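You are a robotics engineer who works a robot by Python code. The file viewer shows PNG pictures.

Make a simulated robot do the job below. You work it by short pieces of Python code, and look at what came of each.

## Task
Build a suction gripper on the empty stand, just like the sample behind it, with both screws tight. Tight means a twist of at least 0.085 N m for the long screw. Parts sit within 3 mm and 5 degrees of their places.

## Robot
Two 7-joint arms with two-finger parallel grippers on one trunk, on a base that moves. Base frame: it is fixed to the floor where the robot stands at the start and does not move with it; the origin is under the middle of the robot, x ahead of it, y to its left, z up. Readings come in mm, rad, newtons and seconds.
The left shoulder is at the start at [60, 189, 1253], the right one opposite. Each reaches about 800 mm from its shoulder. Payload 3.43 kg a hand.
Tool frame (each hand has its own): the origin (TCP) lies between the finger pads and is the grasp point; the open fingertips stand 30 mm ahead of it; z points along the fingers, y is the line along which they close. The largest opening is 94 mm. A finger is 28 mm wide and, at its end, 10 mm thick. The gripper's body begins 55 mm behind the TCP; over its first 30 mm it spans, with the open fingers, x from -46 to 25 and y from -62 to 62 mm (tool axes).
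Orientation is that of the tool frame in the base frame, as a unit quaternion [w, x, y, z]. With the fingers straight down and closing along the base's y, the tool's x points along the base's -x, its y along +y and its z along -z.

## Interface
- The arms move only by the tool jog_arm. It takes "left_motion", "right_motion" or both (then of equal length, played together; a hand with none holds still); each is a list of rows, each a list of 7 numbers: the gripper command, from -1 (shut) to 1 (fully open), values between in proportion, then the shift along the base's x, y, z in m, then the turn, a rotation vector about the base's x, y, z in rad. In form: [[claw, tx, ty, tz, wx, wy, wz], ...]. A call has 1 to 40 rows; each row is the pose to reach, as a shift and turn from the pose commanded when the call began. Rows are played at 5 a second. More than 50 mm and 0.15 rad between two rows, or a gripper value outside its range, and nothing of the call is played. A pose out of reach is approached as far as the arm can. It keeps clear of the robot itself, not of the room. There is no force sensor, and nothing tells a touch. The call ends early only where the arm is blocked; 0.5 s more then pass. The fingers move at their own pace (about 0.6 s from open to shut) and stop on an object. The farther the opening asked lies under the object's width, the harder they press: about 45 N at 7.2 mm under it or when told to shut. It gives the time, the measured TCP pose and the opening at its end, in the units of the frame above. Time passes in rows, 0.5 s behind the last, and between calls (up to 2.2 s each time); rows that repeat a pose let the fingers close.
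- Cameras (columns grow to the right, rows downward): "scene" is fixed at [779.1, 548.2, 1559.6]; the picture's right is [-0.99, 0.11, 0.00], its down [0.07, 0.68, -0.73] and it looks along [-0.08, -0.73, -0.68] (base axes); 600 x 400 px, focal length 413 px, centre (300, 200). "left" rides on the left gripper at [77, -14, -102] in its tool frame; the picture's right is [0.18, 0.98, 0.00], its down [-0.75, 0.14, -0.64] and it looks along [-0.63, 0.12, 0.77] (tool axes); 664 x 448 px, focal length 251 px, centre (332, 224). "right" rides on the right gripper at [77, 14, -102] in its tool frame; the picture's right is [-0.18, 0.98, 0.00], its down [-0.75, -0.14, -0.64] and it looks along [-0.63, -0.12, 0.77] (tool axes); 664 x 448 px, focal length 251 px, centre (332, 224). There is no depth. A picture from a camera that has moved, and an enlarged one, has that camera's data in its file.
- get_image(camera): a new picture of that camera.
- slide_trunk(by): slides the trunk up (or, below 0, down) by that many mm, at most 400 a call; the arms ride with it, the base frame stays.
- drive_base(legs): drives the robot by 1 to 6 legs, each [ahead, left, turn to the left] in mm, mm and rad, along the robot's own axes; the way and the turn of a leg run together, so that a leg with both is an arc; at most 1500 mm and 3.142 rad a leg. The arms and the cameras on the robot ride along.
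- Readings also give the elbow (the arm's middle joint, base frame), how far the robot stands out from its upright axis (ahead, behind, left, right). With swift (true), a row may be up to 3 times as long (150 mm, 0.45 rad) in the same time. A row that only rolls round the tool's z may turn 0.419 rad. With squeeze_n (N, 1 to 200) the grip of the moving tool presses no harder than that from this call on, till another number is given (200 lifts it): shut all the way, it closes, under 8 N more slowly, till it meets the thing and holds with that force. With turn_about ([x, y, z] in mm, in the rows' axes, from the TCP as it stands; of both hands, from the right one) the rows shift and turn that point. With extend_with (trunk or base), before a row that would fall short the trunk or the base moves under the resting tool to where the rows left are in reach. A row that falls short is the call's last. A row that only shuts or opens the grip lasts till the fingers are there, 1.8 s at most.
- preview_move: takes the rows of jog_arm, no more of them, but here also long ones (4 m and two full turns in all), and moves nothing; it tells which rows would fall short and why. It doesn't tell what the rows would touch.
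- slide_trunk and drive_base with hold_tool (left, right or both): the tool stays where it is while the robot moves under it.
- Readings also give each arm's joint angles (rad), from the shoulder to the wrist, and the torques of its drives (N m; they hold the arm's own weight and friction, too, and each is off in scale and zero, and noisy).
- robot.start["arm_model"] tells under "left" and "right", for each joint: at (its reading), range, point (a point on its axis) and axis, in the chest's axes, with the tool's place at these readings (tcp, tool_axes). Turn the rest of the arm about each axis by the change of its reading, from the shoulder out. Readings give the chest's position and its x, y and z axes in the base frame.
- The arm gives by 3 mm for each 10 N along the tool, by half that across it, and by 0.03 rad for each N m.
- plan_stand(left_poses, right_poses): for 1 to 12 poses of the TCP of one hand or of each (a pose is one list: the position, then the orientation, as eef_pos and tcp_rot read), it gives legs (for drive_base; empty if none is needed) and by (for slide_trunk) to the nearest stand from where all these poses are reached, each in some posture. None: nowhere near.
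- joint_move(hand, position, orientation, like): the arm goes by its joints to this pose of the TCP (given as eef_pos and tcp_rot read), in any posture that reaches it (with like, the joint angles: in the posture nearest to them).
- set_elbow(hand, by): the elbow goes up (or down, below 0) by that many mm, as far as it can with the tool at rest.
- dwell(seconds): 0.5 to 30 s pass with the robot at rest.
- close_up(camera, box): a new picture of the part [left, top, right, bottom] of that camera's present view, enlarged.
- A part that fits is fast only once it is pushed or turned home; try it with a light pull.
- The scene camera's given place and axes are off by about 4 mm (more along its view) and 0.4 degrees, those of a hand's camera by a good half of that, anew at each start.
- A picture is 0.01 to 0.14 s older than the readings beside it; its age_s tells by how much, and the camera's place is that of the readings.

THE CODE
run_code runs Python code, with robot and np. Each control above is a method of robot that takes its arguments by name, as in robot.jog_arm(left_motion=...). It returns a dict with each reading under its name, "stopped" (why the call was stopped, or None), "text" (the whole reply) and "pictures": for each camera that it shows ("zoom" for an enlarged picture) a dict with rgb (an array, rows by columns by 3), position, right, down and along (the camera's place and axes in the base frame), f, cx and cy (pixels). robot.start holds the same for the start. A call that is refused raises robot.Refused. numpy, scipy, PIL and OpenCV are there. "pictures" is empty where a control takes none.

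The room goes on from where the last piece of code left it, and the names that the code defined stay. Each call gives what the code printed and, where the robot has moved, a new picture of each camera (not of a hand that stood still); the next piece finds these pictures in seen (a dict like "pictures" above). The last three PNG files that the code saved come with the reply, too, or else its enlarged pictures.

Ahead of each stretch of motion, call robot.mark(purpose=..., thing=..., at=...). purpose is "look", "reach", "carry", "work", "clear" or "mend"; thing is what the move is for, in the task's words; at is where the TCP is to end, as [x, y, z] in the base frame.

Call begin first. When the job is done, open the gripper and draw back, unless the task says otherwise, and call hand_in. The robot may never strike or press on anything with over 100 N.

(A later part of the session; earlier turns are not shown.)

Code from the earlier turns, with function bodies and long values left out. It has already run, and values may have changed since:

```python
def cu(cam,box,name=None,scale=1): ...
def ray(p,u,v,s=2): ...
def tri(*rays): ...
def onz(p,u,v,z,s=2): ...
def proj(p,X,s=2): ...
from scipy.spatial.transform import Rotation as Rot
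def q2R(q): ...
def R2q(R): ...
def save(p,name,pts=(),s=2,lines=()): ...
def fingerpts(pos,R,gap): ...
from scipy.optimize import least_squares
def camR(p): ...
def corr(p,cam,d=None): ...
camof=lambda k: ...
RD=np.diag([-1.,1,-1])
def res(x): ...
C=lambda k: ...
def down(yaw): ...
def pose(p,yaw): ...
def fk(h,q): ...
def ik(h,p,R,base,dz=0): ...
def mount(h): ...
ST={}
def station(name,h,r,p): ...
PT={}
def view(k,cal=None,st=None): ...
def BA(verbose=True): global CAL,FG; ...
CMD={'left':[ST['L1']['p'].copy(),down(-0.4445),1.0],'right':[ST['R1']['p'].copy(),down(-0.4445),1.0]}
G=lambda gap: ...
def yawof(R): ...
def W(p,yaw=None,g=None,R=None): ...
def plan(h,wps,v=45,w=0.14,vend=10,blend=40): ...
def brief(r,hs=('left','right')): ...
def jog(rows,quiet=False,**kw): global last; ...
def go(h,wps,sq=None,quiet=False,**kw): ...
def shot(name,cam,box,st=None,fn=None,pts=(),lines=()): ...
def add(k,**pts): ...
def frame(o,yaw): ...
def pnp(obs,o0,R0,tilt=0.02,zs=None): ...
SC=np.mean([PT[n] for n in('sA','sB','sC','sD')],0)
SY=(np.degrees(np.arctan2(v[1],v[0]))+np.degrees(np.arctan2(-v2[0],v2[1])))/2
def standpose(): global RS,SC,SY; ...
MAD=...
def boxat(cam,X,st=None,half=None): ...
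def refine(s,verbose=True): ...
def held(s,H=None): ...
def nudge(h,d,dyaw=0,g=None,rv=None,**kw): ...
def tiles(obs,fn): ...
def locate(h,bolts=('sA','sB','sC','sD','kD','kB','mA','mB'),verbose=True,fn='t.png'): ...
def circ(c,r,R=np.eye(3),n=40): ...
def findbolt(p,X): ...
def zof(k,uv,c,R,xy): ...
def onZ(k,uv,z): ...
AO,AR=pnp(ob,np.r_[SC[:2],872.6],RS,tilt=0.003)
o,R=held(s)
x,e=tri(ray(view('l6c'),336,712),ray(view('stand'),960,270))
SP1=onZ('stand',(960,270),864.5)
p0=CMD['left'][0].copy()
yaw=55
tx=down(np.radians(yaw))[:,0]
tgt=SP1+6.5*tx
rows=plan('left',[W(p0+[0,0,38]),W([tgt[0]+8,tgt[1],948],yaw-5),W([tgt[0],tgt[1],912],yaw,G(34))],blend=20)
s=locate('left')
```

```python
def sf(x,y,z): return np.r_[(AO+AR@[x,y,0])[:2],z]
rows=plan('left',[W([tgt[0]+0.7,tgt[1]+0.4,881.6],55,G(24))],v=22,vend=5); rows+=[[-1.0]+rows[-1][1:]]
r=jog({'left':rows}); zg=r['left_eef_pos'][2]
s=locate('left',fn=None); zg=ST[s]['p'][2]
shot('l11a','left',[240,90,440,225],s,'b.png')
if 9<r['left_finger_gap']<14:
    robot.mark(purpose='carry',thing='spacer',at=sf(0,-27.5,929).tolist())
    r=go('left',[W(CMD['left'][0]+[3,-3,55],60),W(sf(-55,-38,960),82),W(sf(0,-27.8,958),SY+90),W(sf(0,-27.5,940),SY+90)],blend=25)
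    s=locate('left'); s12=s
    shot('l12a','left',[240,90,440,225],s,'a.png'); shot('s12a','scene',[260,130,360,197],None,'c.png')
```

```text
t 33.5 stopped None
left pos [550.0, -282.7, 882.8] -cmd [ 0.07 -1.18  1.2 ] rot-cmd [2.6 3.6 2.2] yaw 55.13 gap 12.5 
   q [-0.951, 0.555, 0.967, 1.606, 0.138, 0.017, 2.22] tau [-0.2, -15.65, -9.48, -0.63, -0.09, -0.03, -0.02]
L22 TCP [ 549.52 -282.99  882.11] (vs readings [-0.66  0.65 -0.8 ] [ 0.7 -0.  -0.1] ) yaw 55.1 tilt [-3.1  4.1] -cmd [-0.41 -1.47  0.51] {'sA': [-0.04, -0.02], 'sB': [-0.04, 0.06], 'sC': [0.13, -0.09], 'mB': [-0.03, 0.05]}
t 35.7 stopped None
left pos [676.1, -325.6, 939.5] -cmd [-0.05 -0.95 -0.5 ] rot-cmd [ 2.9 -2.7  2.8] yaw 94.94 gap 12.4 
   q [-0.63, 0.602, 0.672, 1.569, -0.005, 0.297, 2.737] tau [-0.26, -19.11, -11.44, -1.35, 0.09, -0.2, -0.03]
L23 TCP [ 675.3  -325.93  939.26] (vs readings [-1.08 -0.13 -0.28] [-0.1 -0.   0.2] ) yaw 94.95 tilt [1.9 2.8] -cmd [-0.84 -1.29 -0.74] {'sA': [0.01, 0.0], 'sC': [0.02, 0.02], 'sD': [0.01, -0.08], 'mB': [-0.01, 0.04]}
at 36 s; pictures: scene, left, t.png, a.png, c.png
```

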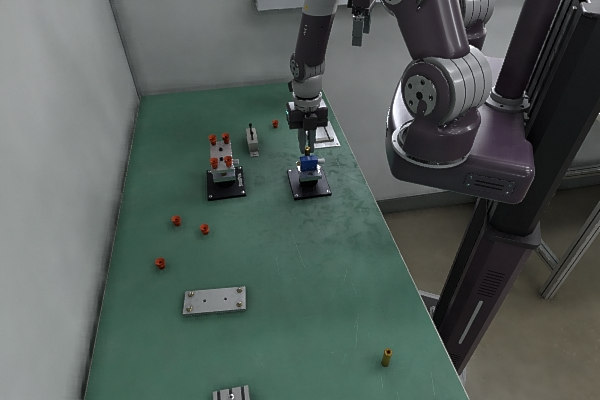

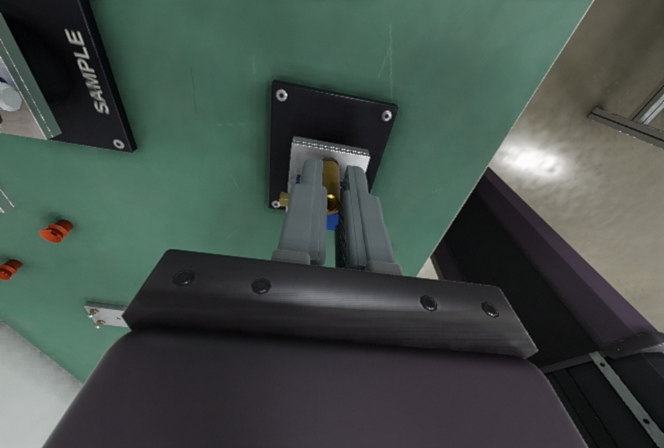

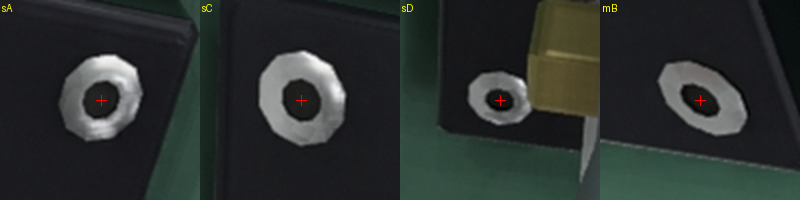

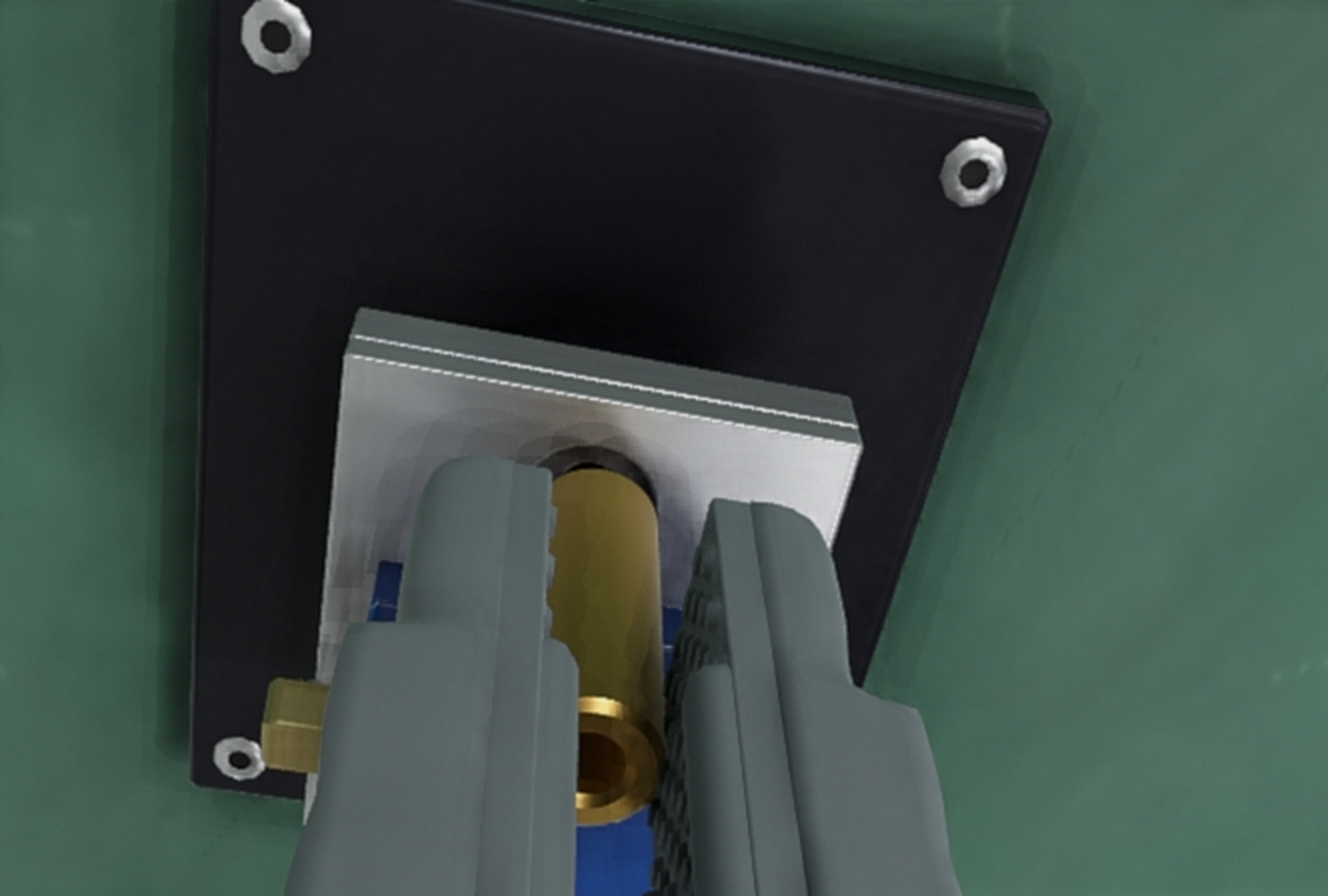

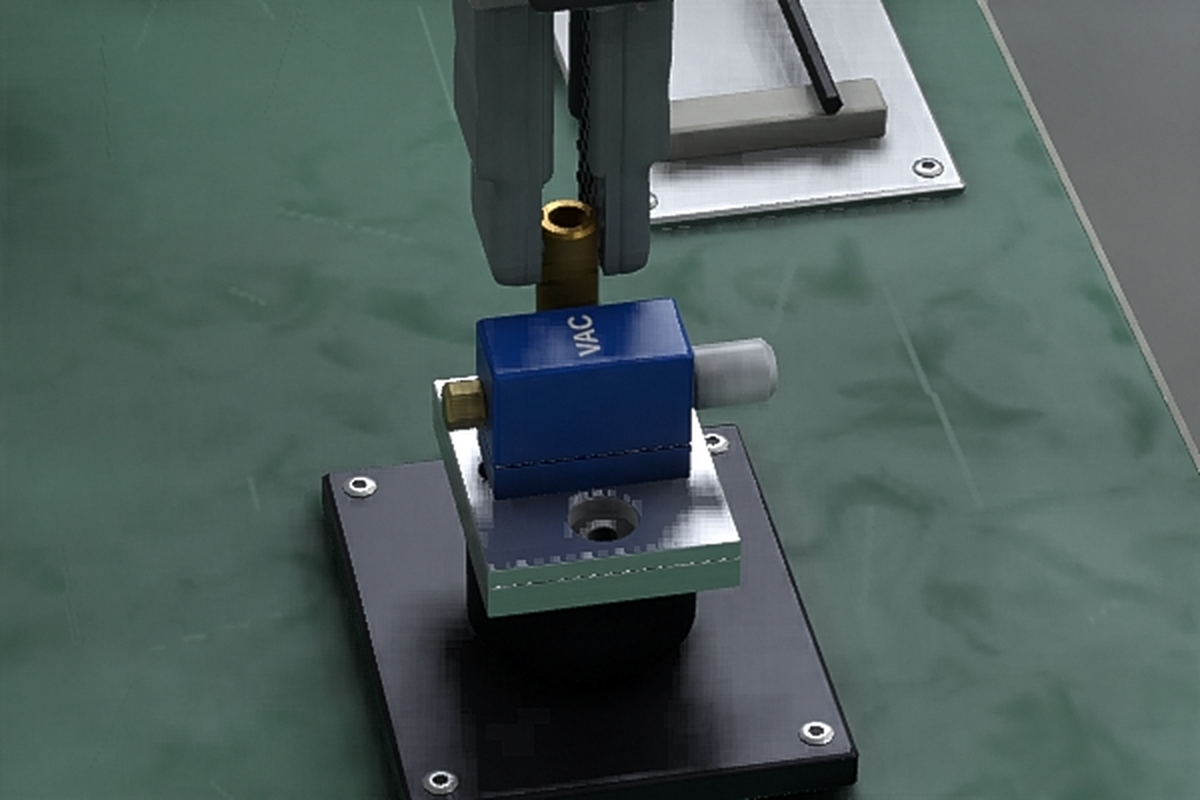

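```python
def projN(p,X,s=2):
    r=np.array(X)-p['position'];z=r@p['along']
    return np.column_stack([p['cx']+p['f']*(r@p['right'])/z,p['cy']+p['f']*(r@p['down'])/z])*s
AN=np.linspace(0,2*np.pi,181); UC=np.column_stack([np.cos(AN),np.sin(AN),0*AN])
def cdist(V,c,R,rad,uv):
    # signed distance (px) of uv from the projected circle, via the ray's hit in the circle's plane
    o,d=ray(V,*uv); n=R[:,2]; X=o+d*((c-o)@n)/(d@n); e=X-c; Y=c+e/np.linalg.norm(e)*rad; t=np.cross(n,e); t/=np.linalg.norm(t)
    a=proj(V,Y); b=proj(V,Y+0.01*t)-a; b/=np.linalg.norm(b); w=np.array(uv)-a
    return np.sign(np.linalg.norm(e)-rad)*abs(b[0]*w[1]-b[1]*w[0])
def fitcyl(obs,o0,R0=np.eye(3),tilt=0.02,zs=1.0,show=True):
    # obs: (view,'c',z,uv) centre | (view,'e',z,r,uv) circle edge | (view,'s',r,uv) side silhouette
    V={k:view(k) for k in {o[0] for o in obs}}
    def f(x):
        R=Rot.from_rotvec([x[3],x[4],0]).as_matrix()@R0; o=o0+x[:3]; r=[]
        for ob in obs:
            v=V[ob[0]]
            if ob[1]=='c': r+=list(proj(v,o+R[:,2]*ob[2])-ob[3])
            elif ob[1]=='e': r.append(cdist(v,o+R[:,2]*ob[2],R,ob[3],ob[4]))
            else:
                a,d=ray(v,*ob[3]); n=np.cross(d,R[:,2]); n/=np.linalg.norm(n); r.append((abs((o-a)@n)-ob[2])*2*v['f']/np.linalg.norm(o-a))
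        return np.r_[np.array(r)/1.3,x[3:]/tilt,x[2]/zs]
    s=least_squares(f,np.zeros(5),x_scale=[1,1,1,.02,.02]); R=Rot.from_rotvec([*s.x[3:],0]).as_matrix()@R0
    if show: print('cyl',o0+s.x[:3],'axis',(1000*R[:2,2]).round(1),'res',(1.3*s.fun[:-3]).round(1),'sd',np.sqrt(np.diag(np.linalg.inv(s.jac.T@s.jac)))[:3])
    return o0+s.x[:3],R
def radius(k,c,uvs): return [round(float(np.linalg.norm(onZ(k,uv,c[2])-c)),2) for uv in uvs]
c=onZ('l10a',(588,706),864.5); print('spacer top',c,radius('l10a',c-[0,0,1],[(521,702),(657,704),(589,642)]),radius('l10a',c,[(589,761),(589,657),(553,707),(624,707)]),radius('l10a',c-[0,0,43.0],[(590,468)]))
print('cb',radius('l2a',PT['cb1'],[(323,458),(494,470),(405,381),(412,545)]),'hole',radius('l2a',PT['ahn'],[(636,285),(724,287)]))
S=ST[s12]; S1=ST['L22']; b0=S['p']+S['R']@(S1['R'].T@(c-[0,0,44]-S1['p'])); print('prior',b0)
ob=[('l12a','e',43,6.5,(605,698)),('l12a','e',43,6.5,(664,765)),('l12a','e',44,5.6,(597,825)),('l12a','e',1,6.5,(597,468)),('l12a','e',1,6.5,(640,485)),('l12a','s',6.5,(660,560)),('s12a','c',44,(568,215)),('s12a','s',6.5,(537,303)),('s12a','s',6.5,(599,298))]
o,R=fitcyl(ob,b0,S['R']@S1['R'].T,zs=0.5)
HELD=(S['R'].T@(o-S['p']),S['R'].T@R); print('in hand',HELD[0]); held(s12)
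ob=[('l12a',MAD['ad4'],(345,353)),('l12a',MAD['ad1'],(862,444)),('l12a',MAD['ad1b'],(850,397))]+[('s12a',MAD[n],uv) for n,uv in dict(ad4=(434,381),ad3=(488,571),ad2=(741,541),cb2=(603,518),ad3b=(490,617),ad2b=(740,585)).items()]
AO,AR=pnp(ob,AO,AR,tilt=0.002); print('adapter',RS.T@(AO-SC*[1,1,0]),'to bore',RS.T@(o-sf(0,-21,872.6)))
save(view('l12a'),'a.png',lines=[circ(o+R[:,2],6.5,R),circ(o+43*R[:,2],6.5,R),circ(sf(0,-21,872.7),7.2)])
```

```text
spacer top [ 553.11 -276.07  864.5 ] [6.85, 7.06, 6.68] [6.53, 5.56, 3.56, 3.66] [7.24]
cb [7.64, 7.67, 7.62, 7.97] hole [3.71, 3.75]
prior [ 674.05 -318.23  877.66]
cyl [ 674.76 -319.77  878.82] axis [ 5.  20.9] res [ 4.  -1.2  5.9  1.3 -0.   0.3  0.4  0.2  1.2  1.6] sd [0.15 0.15 0.2 ]
in hand [-6.02  0.14 60.46]
held in stand frame [ -0.99 -22.99 878.82] yaw 35.06 zaxis [ 6.8 20.5]
pnp rms px 1.02 o [ 673.68 -296.85  872.53] yaw 4.8 zaxis [-0.5  0.3]
adapter [ -0.15  -0.06 872.53] to bore [-0.84 -1.93  6.22]
at 36 s; pictures: a.png
```

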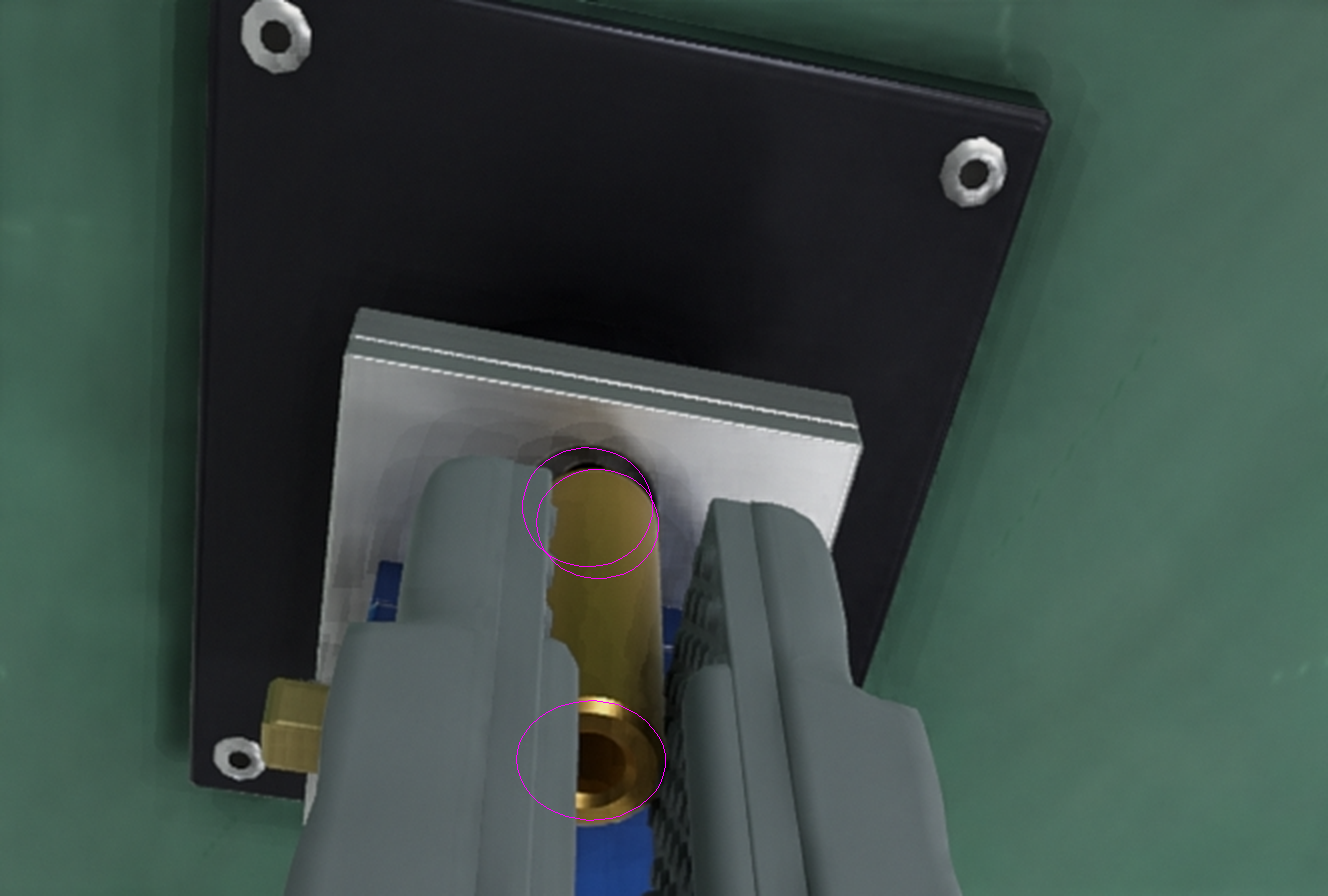

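```python
def spobs(k,near,right,far,bot,bot2,sil): return [(k,'e',43,6.95,near),(k,'e',43,6.95,right),(k,'e',44,6.2,far),(k,'e',1,6.95,bot),(k,'e',1,6.95,bot2),(k,'s',6.95,sil)]
o1,R1=fitcyl(spobs('l10a',(589,642),(657,704),(589,761),(590,468),(630,487),(651,570))+[('l10a','s',6.95,(528,570)),('l10a','e',43,6.95,(521,702)),('stand','c',44,(960,270))],SP1-[0,0,44],tilt=0.001,zs=0.5)
b0=S['p']+S['R']@(S1['R'].T@(o1-S1['p'])); print('prior',b0)
ob=spobs('l12a',(605,698),(664,765),(597,825),(597,468),(640,485),(660,560))+[('s12a','c',44,(568,215)),('s12a','s',6.95,(537,303)),('s12a','s',6.95,(599,298))]
o,R=fitcyl(ob,b0,S['R']@S1['R'].T,zs=0.5)
HELD=(S['R'].T@(o-S['p']),S['R'].T@R); print('in hand',HELD[0],'to bore',RS.T@(o-sf(0,-21,872.6)))
save(view('l12a'),'a.png',lines=[circ(o+R[:,2],6.95,R),circ(o+43*R[:,2],6.95,R),circ(sf(0,-21,872.6),7.65)])
```

```text
cyl [ 553.01 -276.15  820.93] axis [0.1 0.5] res [-1.2  0.2  1.3  2.9 -0.5  0.9  1.4 -0.6  0.3 -0.2] sd [0.08 0.13 0.22]
prior [ 674.03 -318.35  878.08]
cyl [ 674.95 -319.27  878.68] axis [ 9.7 14.3] res [ 0.4 -1.4  0.7  0.4  0.2 -0.6 -1.3  1.4 -1.9  0.6] sd [0.16 0.15 0.2 ]
in hand [-6.51 -0.09 60.6 ] to bore [-0.61 -1.44  6.08]
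at 36 s; pictures: a.png
```

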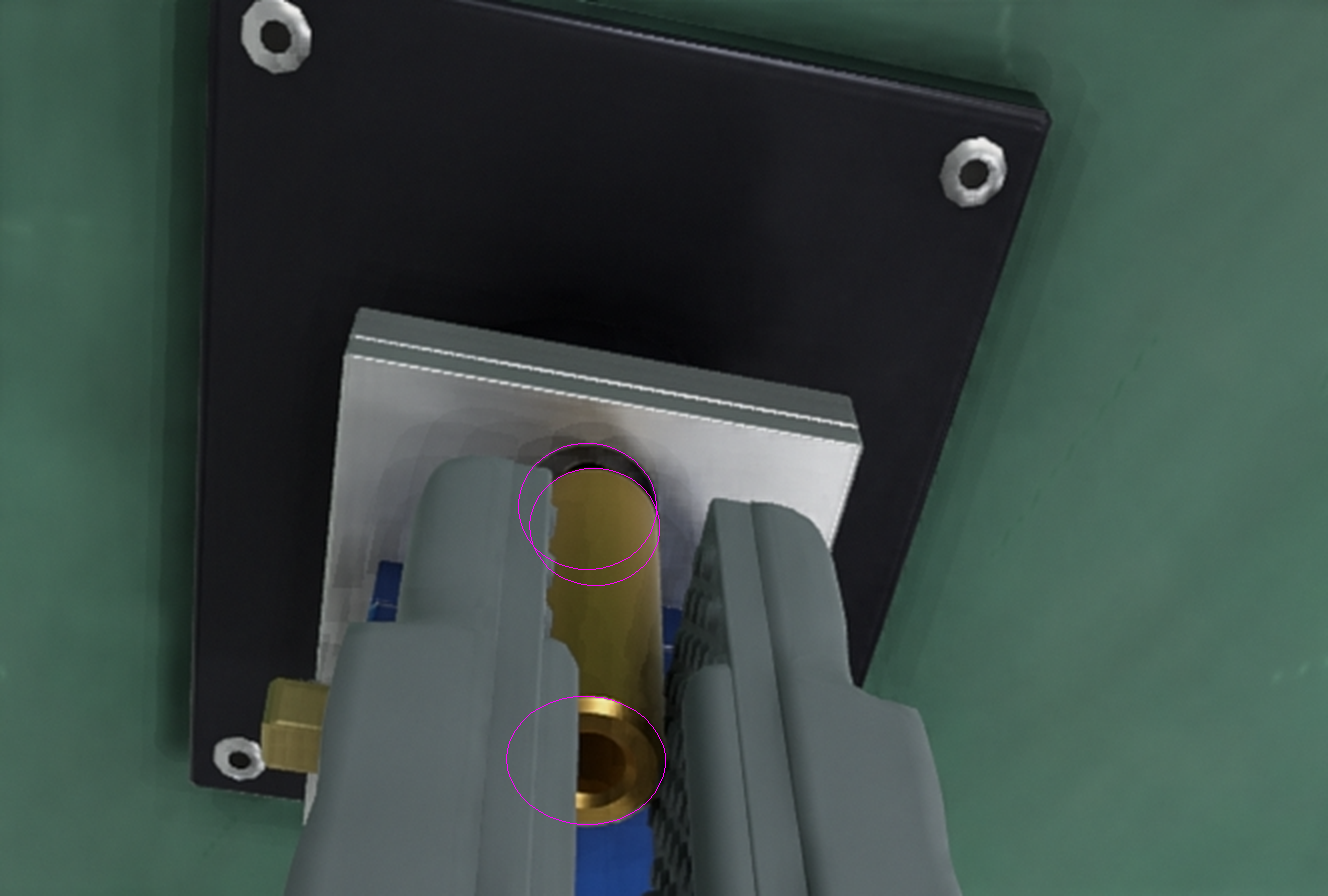

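```python
def hpose(s):
    S=ST[s]; return S['p']+S['R']@HELD[0],S['R']@HELD[1]
def insert(h,s,target,hover,depth,bolts=('sA','sB','sC','sD','kD','mA','mB'),tol=1.3):
    o,R=hpose(s); r=nudge(h,np.r_[target[:2]-o[:2],target[2]+hover-o[2]],quiet=True)
    s=locate(h,bolts); o,R=hpose(s); e=o-target; print('hover offset',RS.T@e)
    if np.linalg.norm(e[:2])>tol:
        r=nudge(h,np.r_[-e[:2],0],quiet=True); s=locate(h,bolts); o,R=hpose(s); e=o-target; print('hover offset',RS.T@e)
    p0=CMD[h][0].copy(); dxy=np.r_[-e[:2],0]*0.8
    r=go(h,[W(p0+dxy+[0,0,-0.8]),W(p0+dxy+[0,0,-e[2]-depth])],v=4,vend=2,blend=0.3)
    s=locate(h,bolts); o,R=hpose(s); print('end offset',RS.T@(o-target)); return s
s=insert('left',s12,sf(0,-21,872.6),2.0,7.0)
shot('l13a','left',[240,90,440,225],s,'a.png'); shot('s13a','scene',[260,130,360,197],None,'c.png')
```

```text
L24 TCP [ 675.47 -324.85  935.32] (vs readings [-0.7   0.07  0.27] [-0.1 -0.2 -0.4] ) yaw 94.89 tilt [2.2 1.6] -cmd [-1.16 -1.7  -0.6 ] {'sA': [0.0, 0.03], 'sC': [0.05, 0.06], 'sD': [0.03, -0.1], 'mB': [-0.05, 0.01]}
hover offset [-0.33 -0.46  2.13]
t 37.5 stopped None
left pos [676.9, -323.7, 930.4] -cmd [ 0.03 -0.93  3.61] rot-cmd [ 4.4 -4.1  2.8] yaw 94.94 gap 12.4 
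   q [-0.627, 0.63, 0.681, 1.553, -0.017, 0.278, 2.744] tau [-0.79, -14.71, -8.56, -0.42, 0.15, -0.3, -0.08]
L25 TCP [ 675.9  -324.28  929.31] (vs readings [-0.42  0.14 -0.86] [-0.2  0.3 -0.2] ) yaw 94.92 tilt [4.  4.2] -cmd [-0.97 -1.51  2.52] {'sA': [0.03, 0.05], 'sC': [-0.03, 0.01], 'sD': [-0.02, -0.07], 'mB': [0.02, -0.01]}
end offset [ 0.26  0.23 -3.86]
at 37 s; pictures: scene, left, t.png, a.png, c.png
```

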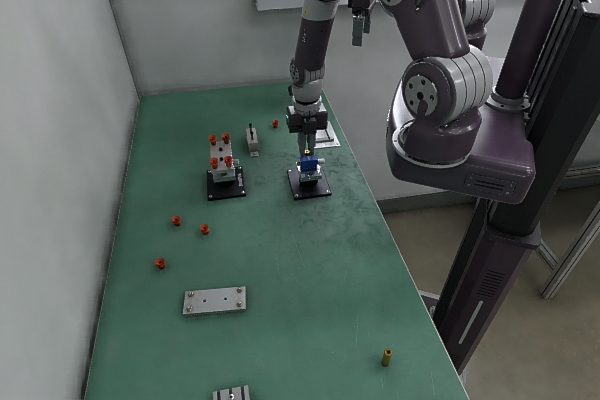

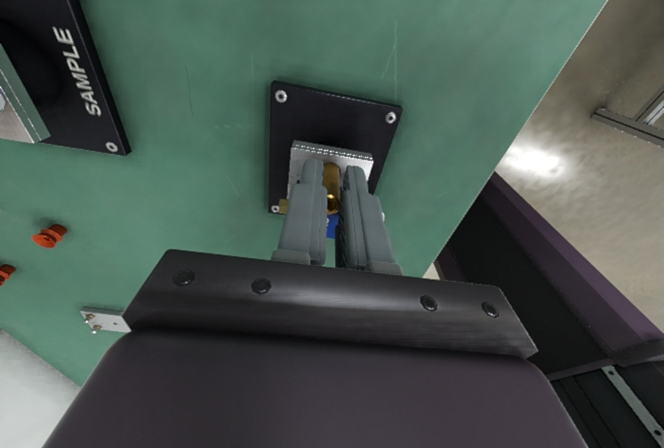

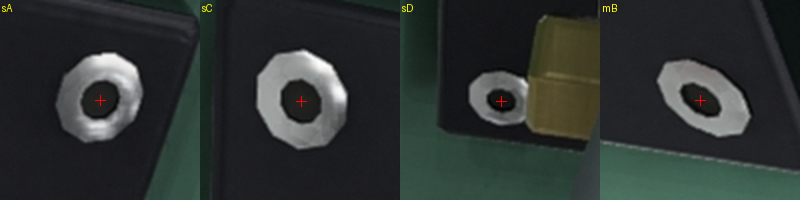

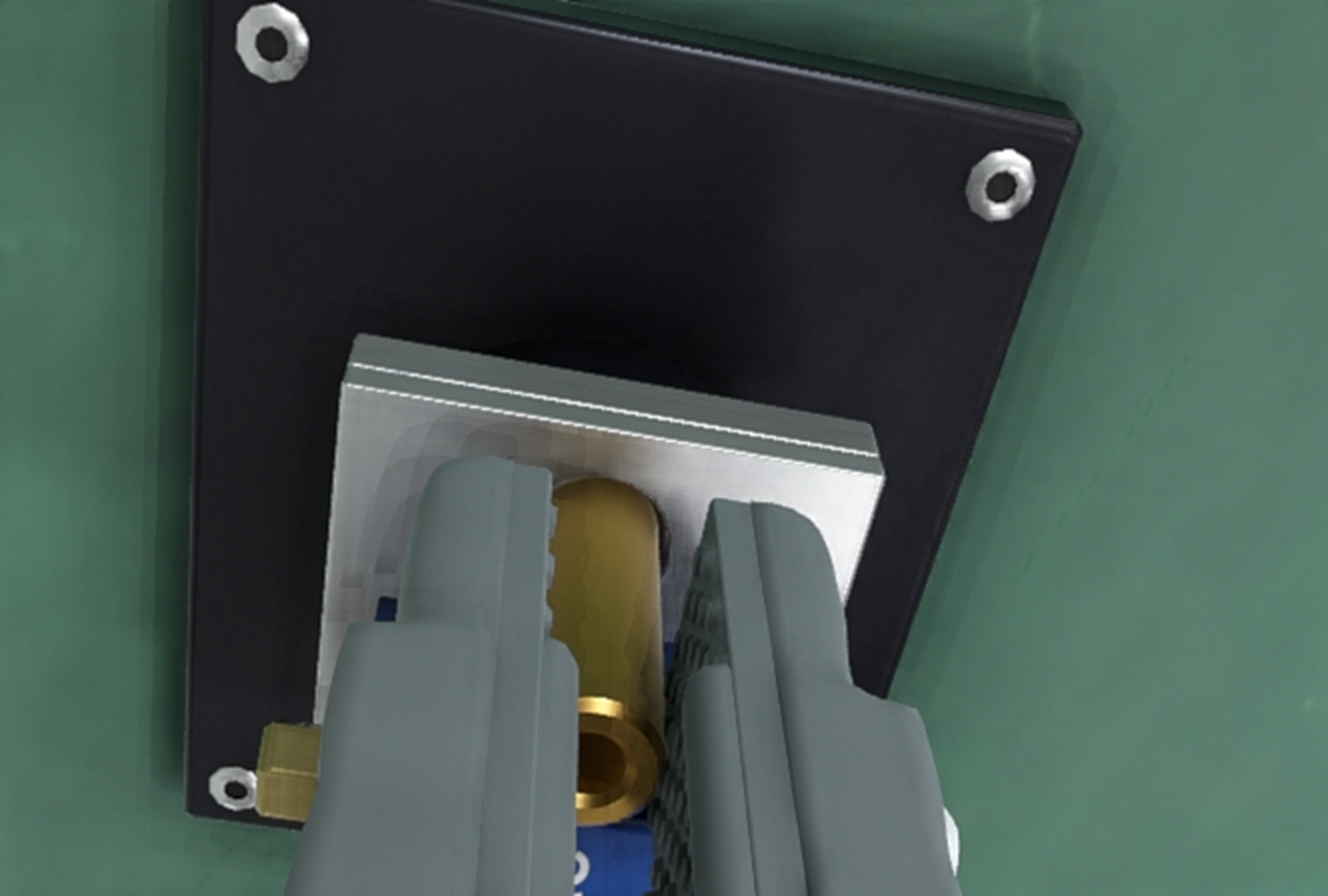

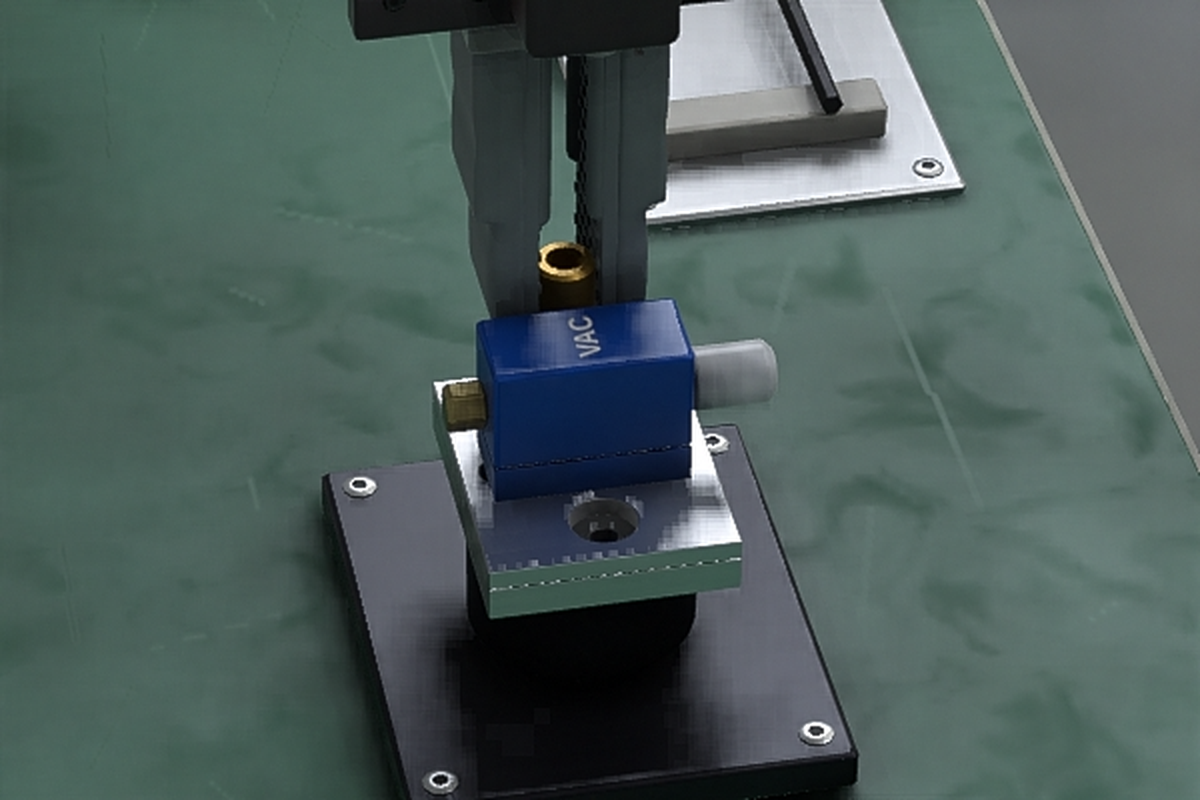

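```python
robot.mark(purpose='clear',thing='spacer',at=sf(0,-27.5,965).tolist())
r=jog({'left':[[-1,0,0,0.0022,0,0,0],[G(28),0,0,0.0022,0,0,0]]},quiet=True)
p0=CMD['left'][0].copy(); yaw=-10
SP2=PT['sp2'].copy(); tx=down(np.radians(yaw))[:,0]; tgt=SP2+6.5*tx
rows=plan('left',[W(p0+[0,0,45]),W([745,-150,975],65),W([745,60,960],25),W([tgt[0]+25,tgt[1]-10,945],yaw+3),W([tgt[0],tgt[1],912],yaw,G(34))],blend=45)
print(robot.preview_move(left_motion=rows)['text'],len(rows)); print(np.array(rows)[:4,1:4]*1000)
robot.mark(purpose='reach',thing='spacer',at=[float(tgt[0]),float(tgt[1]),881])
r=jog({'left':rows})
s=locate('left',fn=None); s14=s
shot('l14a','left',[240,75,440,210],s,'a.png',pts=[SP2,SP2-[0,0,44]]); shot('s14a','scene',[260,140,360,207],None,'c.png')
```

```text
every row is in reach 18
[[ 0.    0.   17.45]
 [ 5.5  13.95 40.91]
 [21.33 54.1  45.32]
 [37.34 94.7  45.55]]
t 42.3 stopped None
left pos [588.0, 219.2, 914.0] -cmd [0.4  0.95 2.  ] rot-cmd [0.3 4.  2.3] yaw -9.87 gap 33.5 
   q [1.642, 0.269, 1.161, 1.712, -0.724, 0.002, -0.648] tau [0.2, -13.2, -8.76, -0.57, -0.06, -0.12, -0.05]
L26 TCP [588.14 218.62 913.56] (vs readings [0. 0. 0.] [0. 0. 0.] ) yaw -9.87 tilt [-2.5  0.3] -cmd [0.55 0.36 1.56] {}
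at 42 s; pictures: scene, left, a.png, c.png
```

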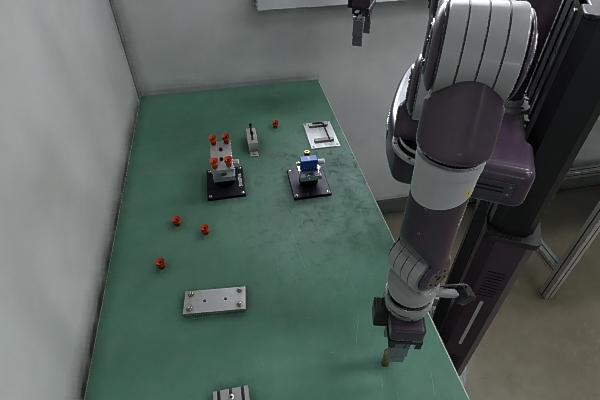

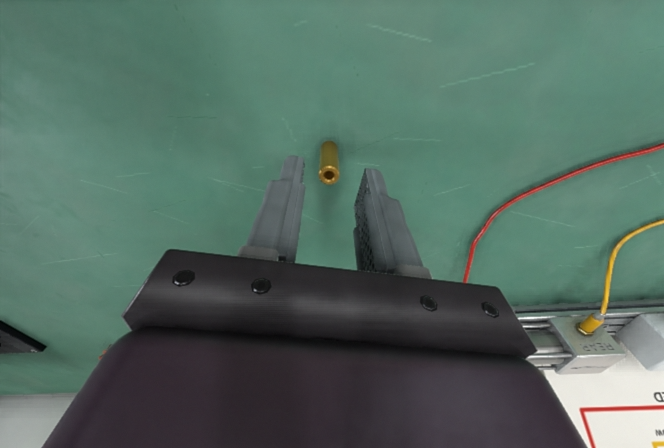

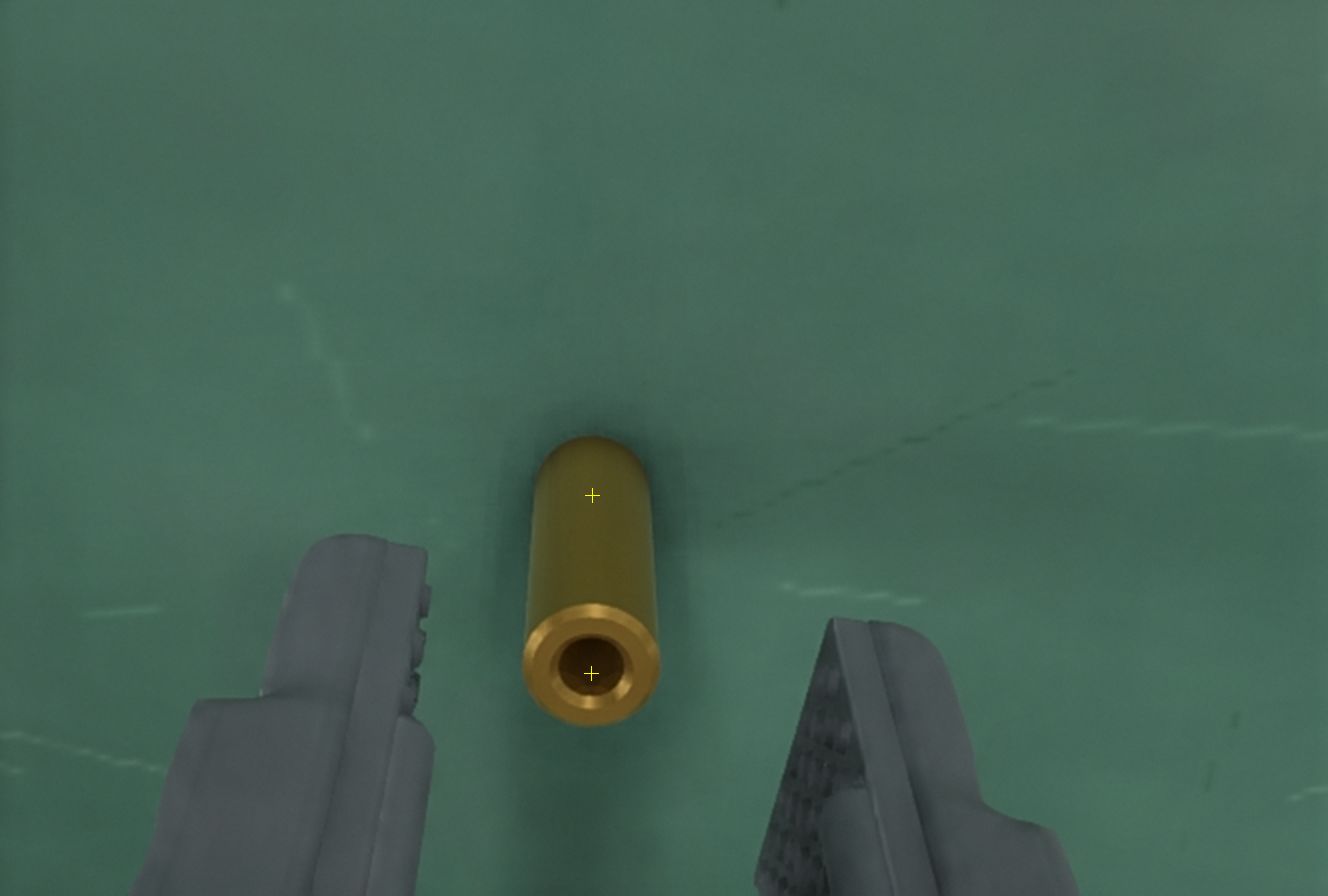

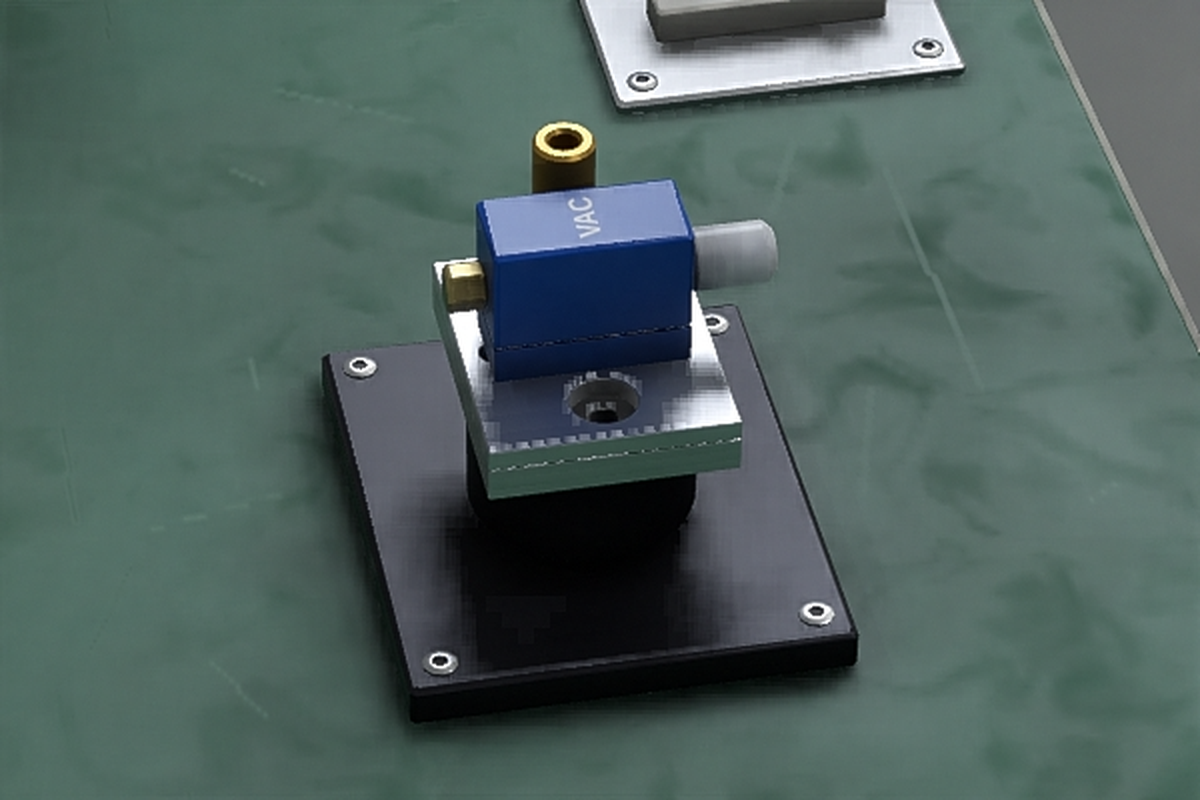

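```python
rows=plan('left',[W([tgt[0]-0.6,tgt[1]-0.2,881.2],-10,G(24))],v=22,vend=5); rows+=[[-1.0]+rows[-1][1:]]
r=jog({'left':rows}); s=locate('left',fn=None); sg=s
if 9<r['left_finger_gap']<15:
    robot.mark(purpose='carry',thing='spacer',at=sf(0,27.5,929).tolist())
    r=go('left',[W(CMD['left'][0]+[3,-3,50],-12),W([725,60,950],-40),W(sf(20,110,958),-75),W(sf(0,28,956),SY-90),W(sf(0,27.5,940),SY-90)],blend=35)
    s=locate('left'); s15=s
    shot('l15a','left',[240,90,440,225],s,'a.png'); shot('s15a','scene',[260,135,360,202],None,'c.png')
```

```text
t 43.9 stopped None
left pos [586.9, 217.8, 882.0] -cmd [-0.1  -0.25  0.8 ] rot-cmd [-1.6  4.2  2.3] yaw -9.87 gap 12.3 
   q [1.646, 0.302, 1.311, 1.532, -0.726, 0.002, -0.649] tau [-0.52, -12.83, -8.63, -0.61, -0.03, 0.05, 0.02]
L27 TCP [586.88 217.56 882.6 ] (vs readings [0. 0. 0.] [0. 0. 0.] ) yaw -9.94 tilt [-3.3 -1.9] -cmd [-0.12 -0.5   1.4 ] {}
t 47.5 stopped None
left pos [671.6, -270.3, 939.6] -cmd [ 0.22 -0.85 -0.4 ] rot-cmd [2.7 2.9 5.6] yaw -84.89 gap 12.2 
   q [-0.557, 0.86, 0.112, 2.136, 0.016, 0.035, -0.497] tau [-1.06, -18.74, -9.07, -0.28, -0.04, -0.01, -0.06]
L28 TCP [ 671.59 -270.97  940.01] (vs readings [ 0.61 -0.25  0.27] [-0.  -0.3 -0.6] ) yaw -84.99 tilt [-2.  2.] -cmd [ 0.21 -1.52  0.01] {'sB': [0.02, -0.15], 'sD': [-0.01, 0.2], 'mB': [0.0, -0.01]}
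at 48 s; pictures: scene, left, t.png, a.png, c.png
```

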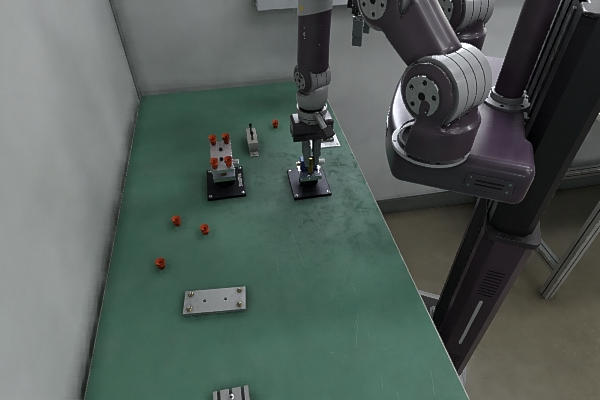

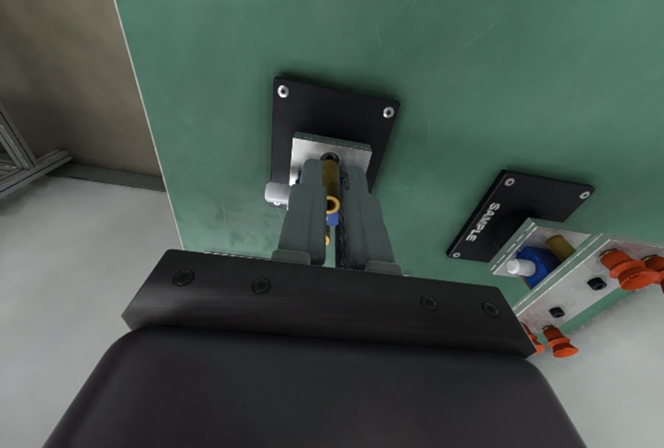

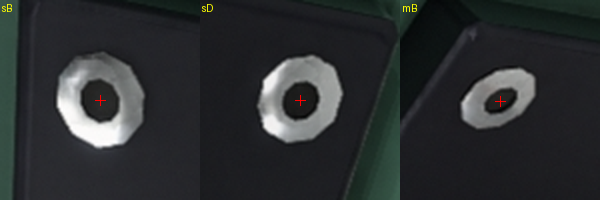

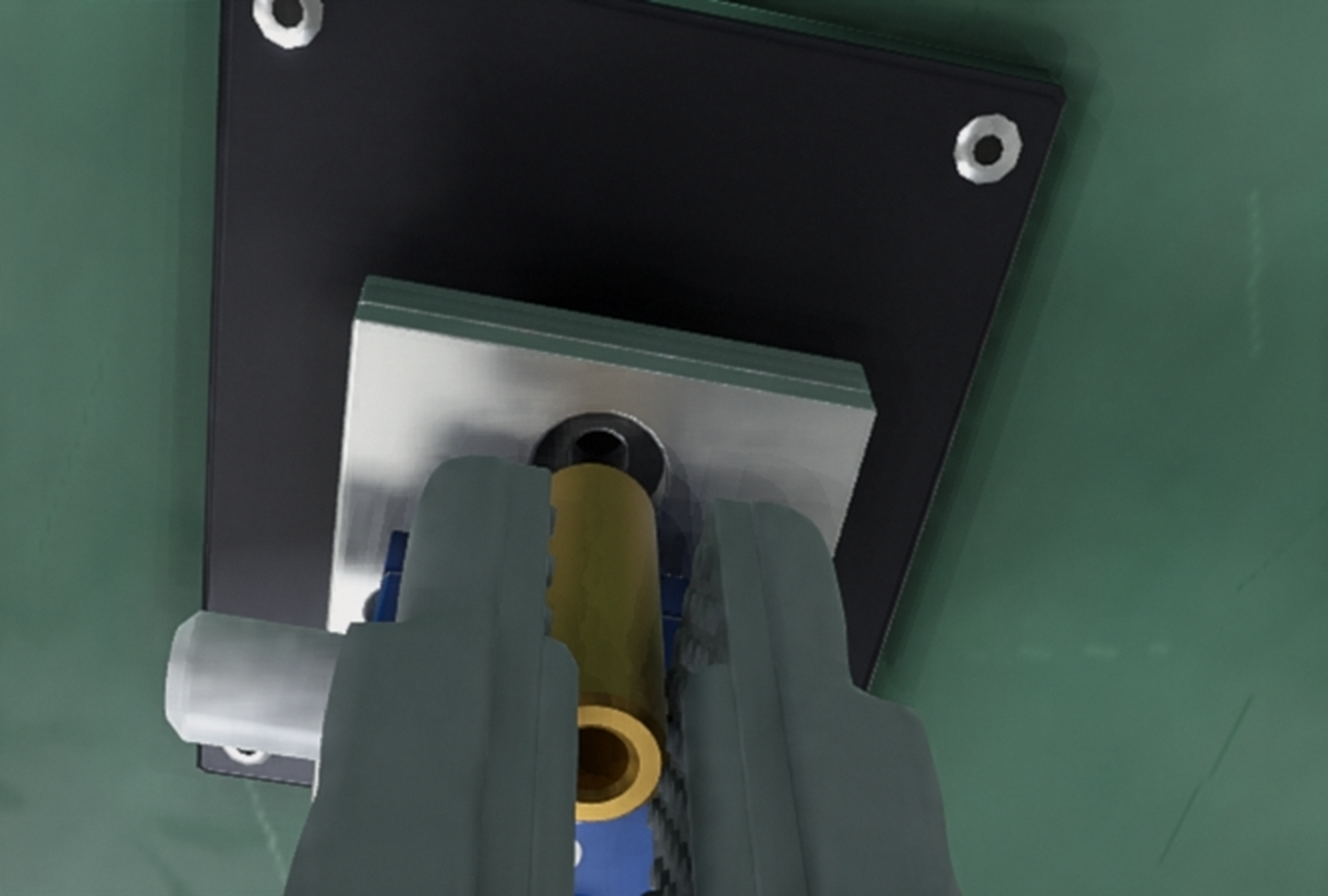

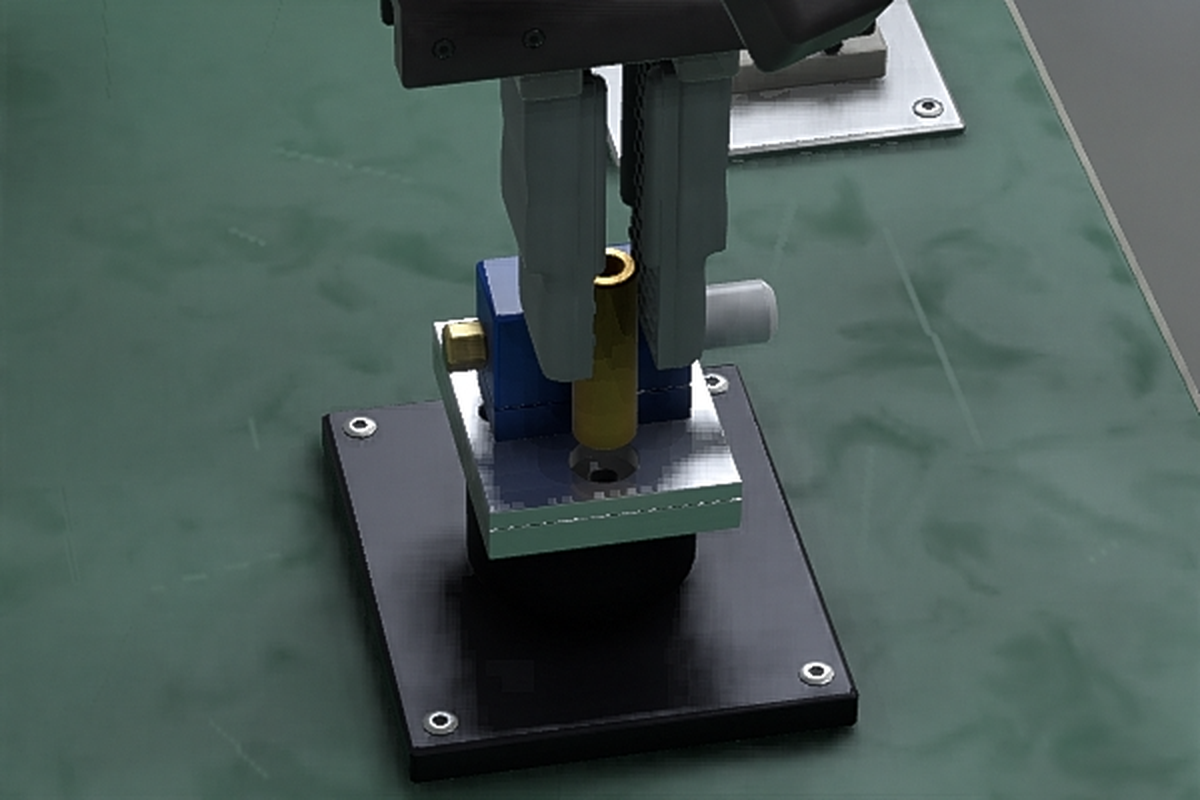

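```python
S=ST[s15]; b0=S['p']+S['R']@HELD[0]; print('prior',b0)
ob=spobs('l15a',(605,694),(665,760),(597,821),(592,463),(638,482),(658,560))+[('s15a','c',44,(607,265)),('s15a','s',6.95,(572,415)),('s15a','s',6.95,(637,410)),('s15a','e',1,6.95,(604,449))]
o,R=fitcyl(ob,b0,S['R']@RD,zs=0.7)
ob=[('l15a',MAD['ad2'],(354,319)),('l15a',MAD['ad3'],(877,410)),('l15a',MAD['ad2b'],(369,275)),('l15a',MAD['ad3b'],(862,364))]+[('s15a',MAD[n],uv) for n,uv in dict(ad4=(434,323),ad3=(489,513),ad2=(742,483),ad3b=(491,559),ad2b=(741,527)).items()]
AO,AR=pnp(ob,AO,AR,tilt=0.002); print('adapter',RS.T@(AO-SC*[1,1,0]))
HELD=(S['R'].T@(o-S['p']),S['R'].T@R); print('in hand',HELD[0],'to bore',RS.T@(o-sf(0,21,872.6)))
save(view('l15a'),'a.png',lines=[circ(o+R[:,2],6.95,R),circ(o+43*R[:,2],6.95,R),circ(sf(0,21,872.6),7.65)])
shot('l15b','left',[430,195,664,365],s15,'b.png')
```

```text
prior [ 671.95 -277.34  879.4 ]
cyl [ 671.52 -276.92  879.4 ] axis [ -2.3 -20. ] res [ 0.6 -0.4  0.4  0.8 -0.5 -0.5  0.7  1.7  1.1 -0.7  0.7] sd [0.14 0.19 0.32]
pnp rms px 1.36 o [ 673.58 -296.02  872.61] yaw 4.91 zaxis [-0.2  0.1]
adapter [ -0.18   0.77 872.61]
in hand [-6.05 -0.48 60.59] to bore [-0.41 -1.79  6.8 ]
at 48 s; pictures: a.png, b.png
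```

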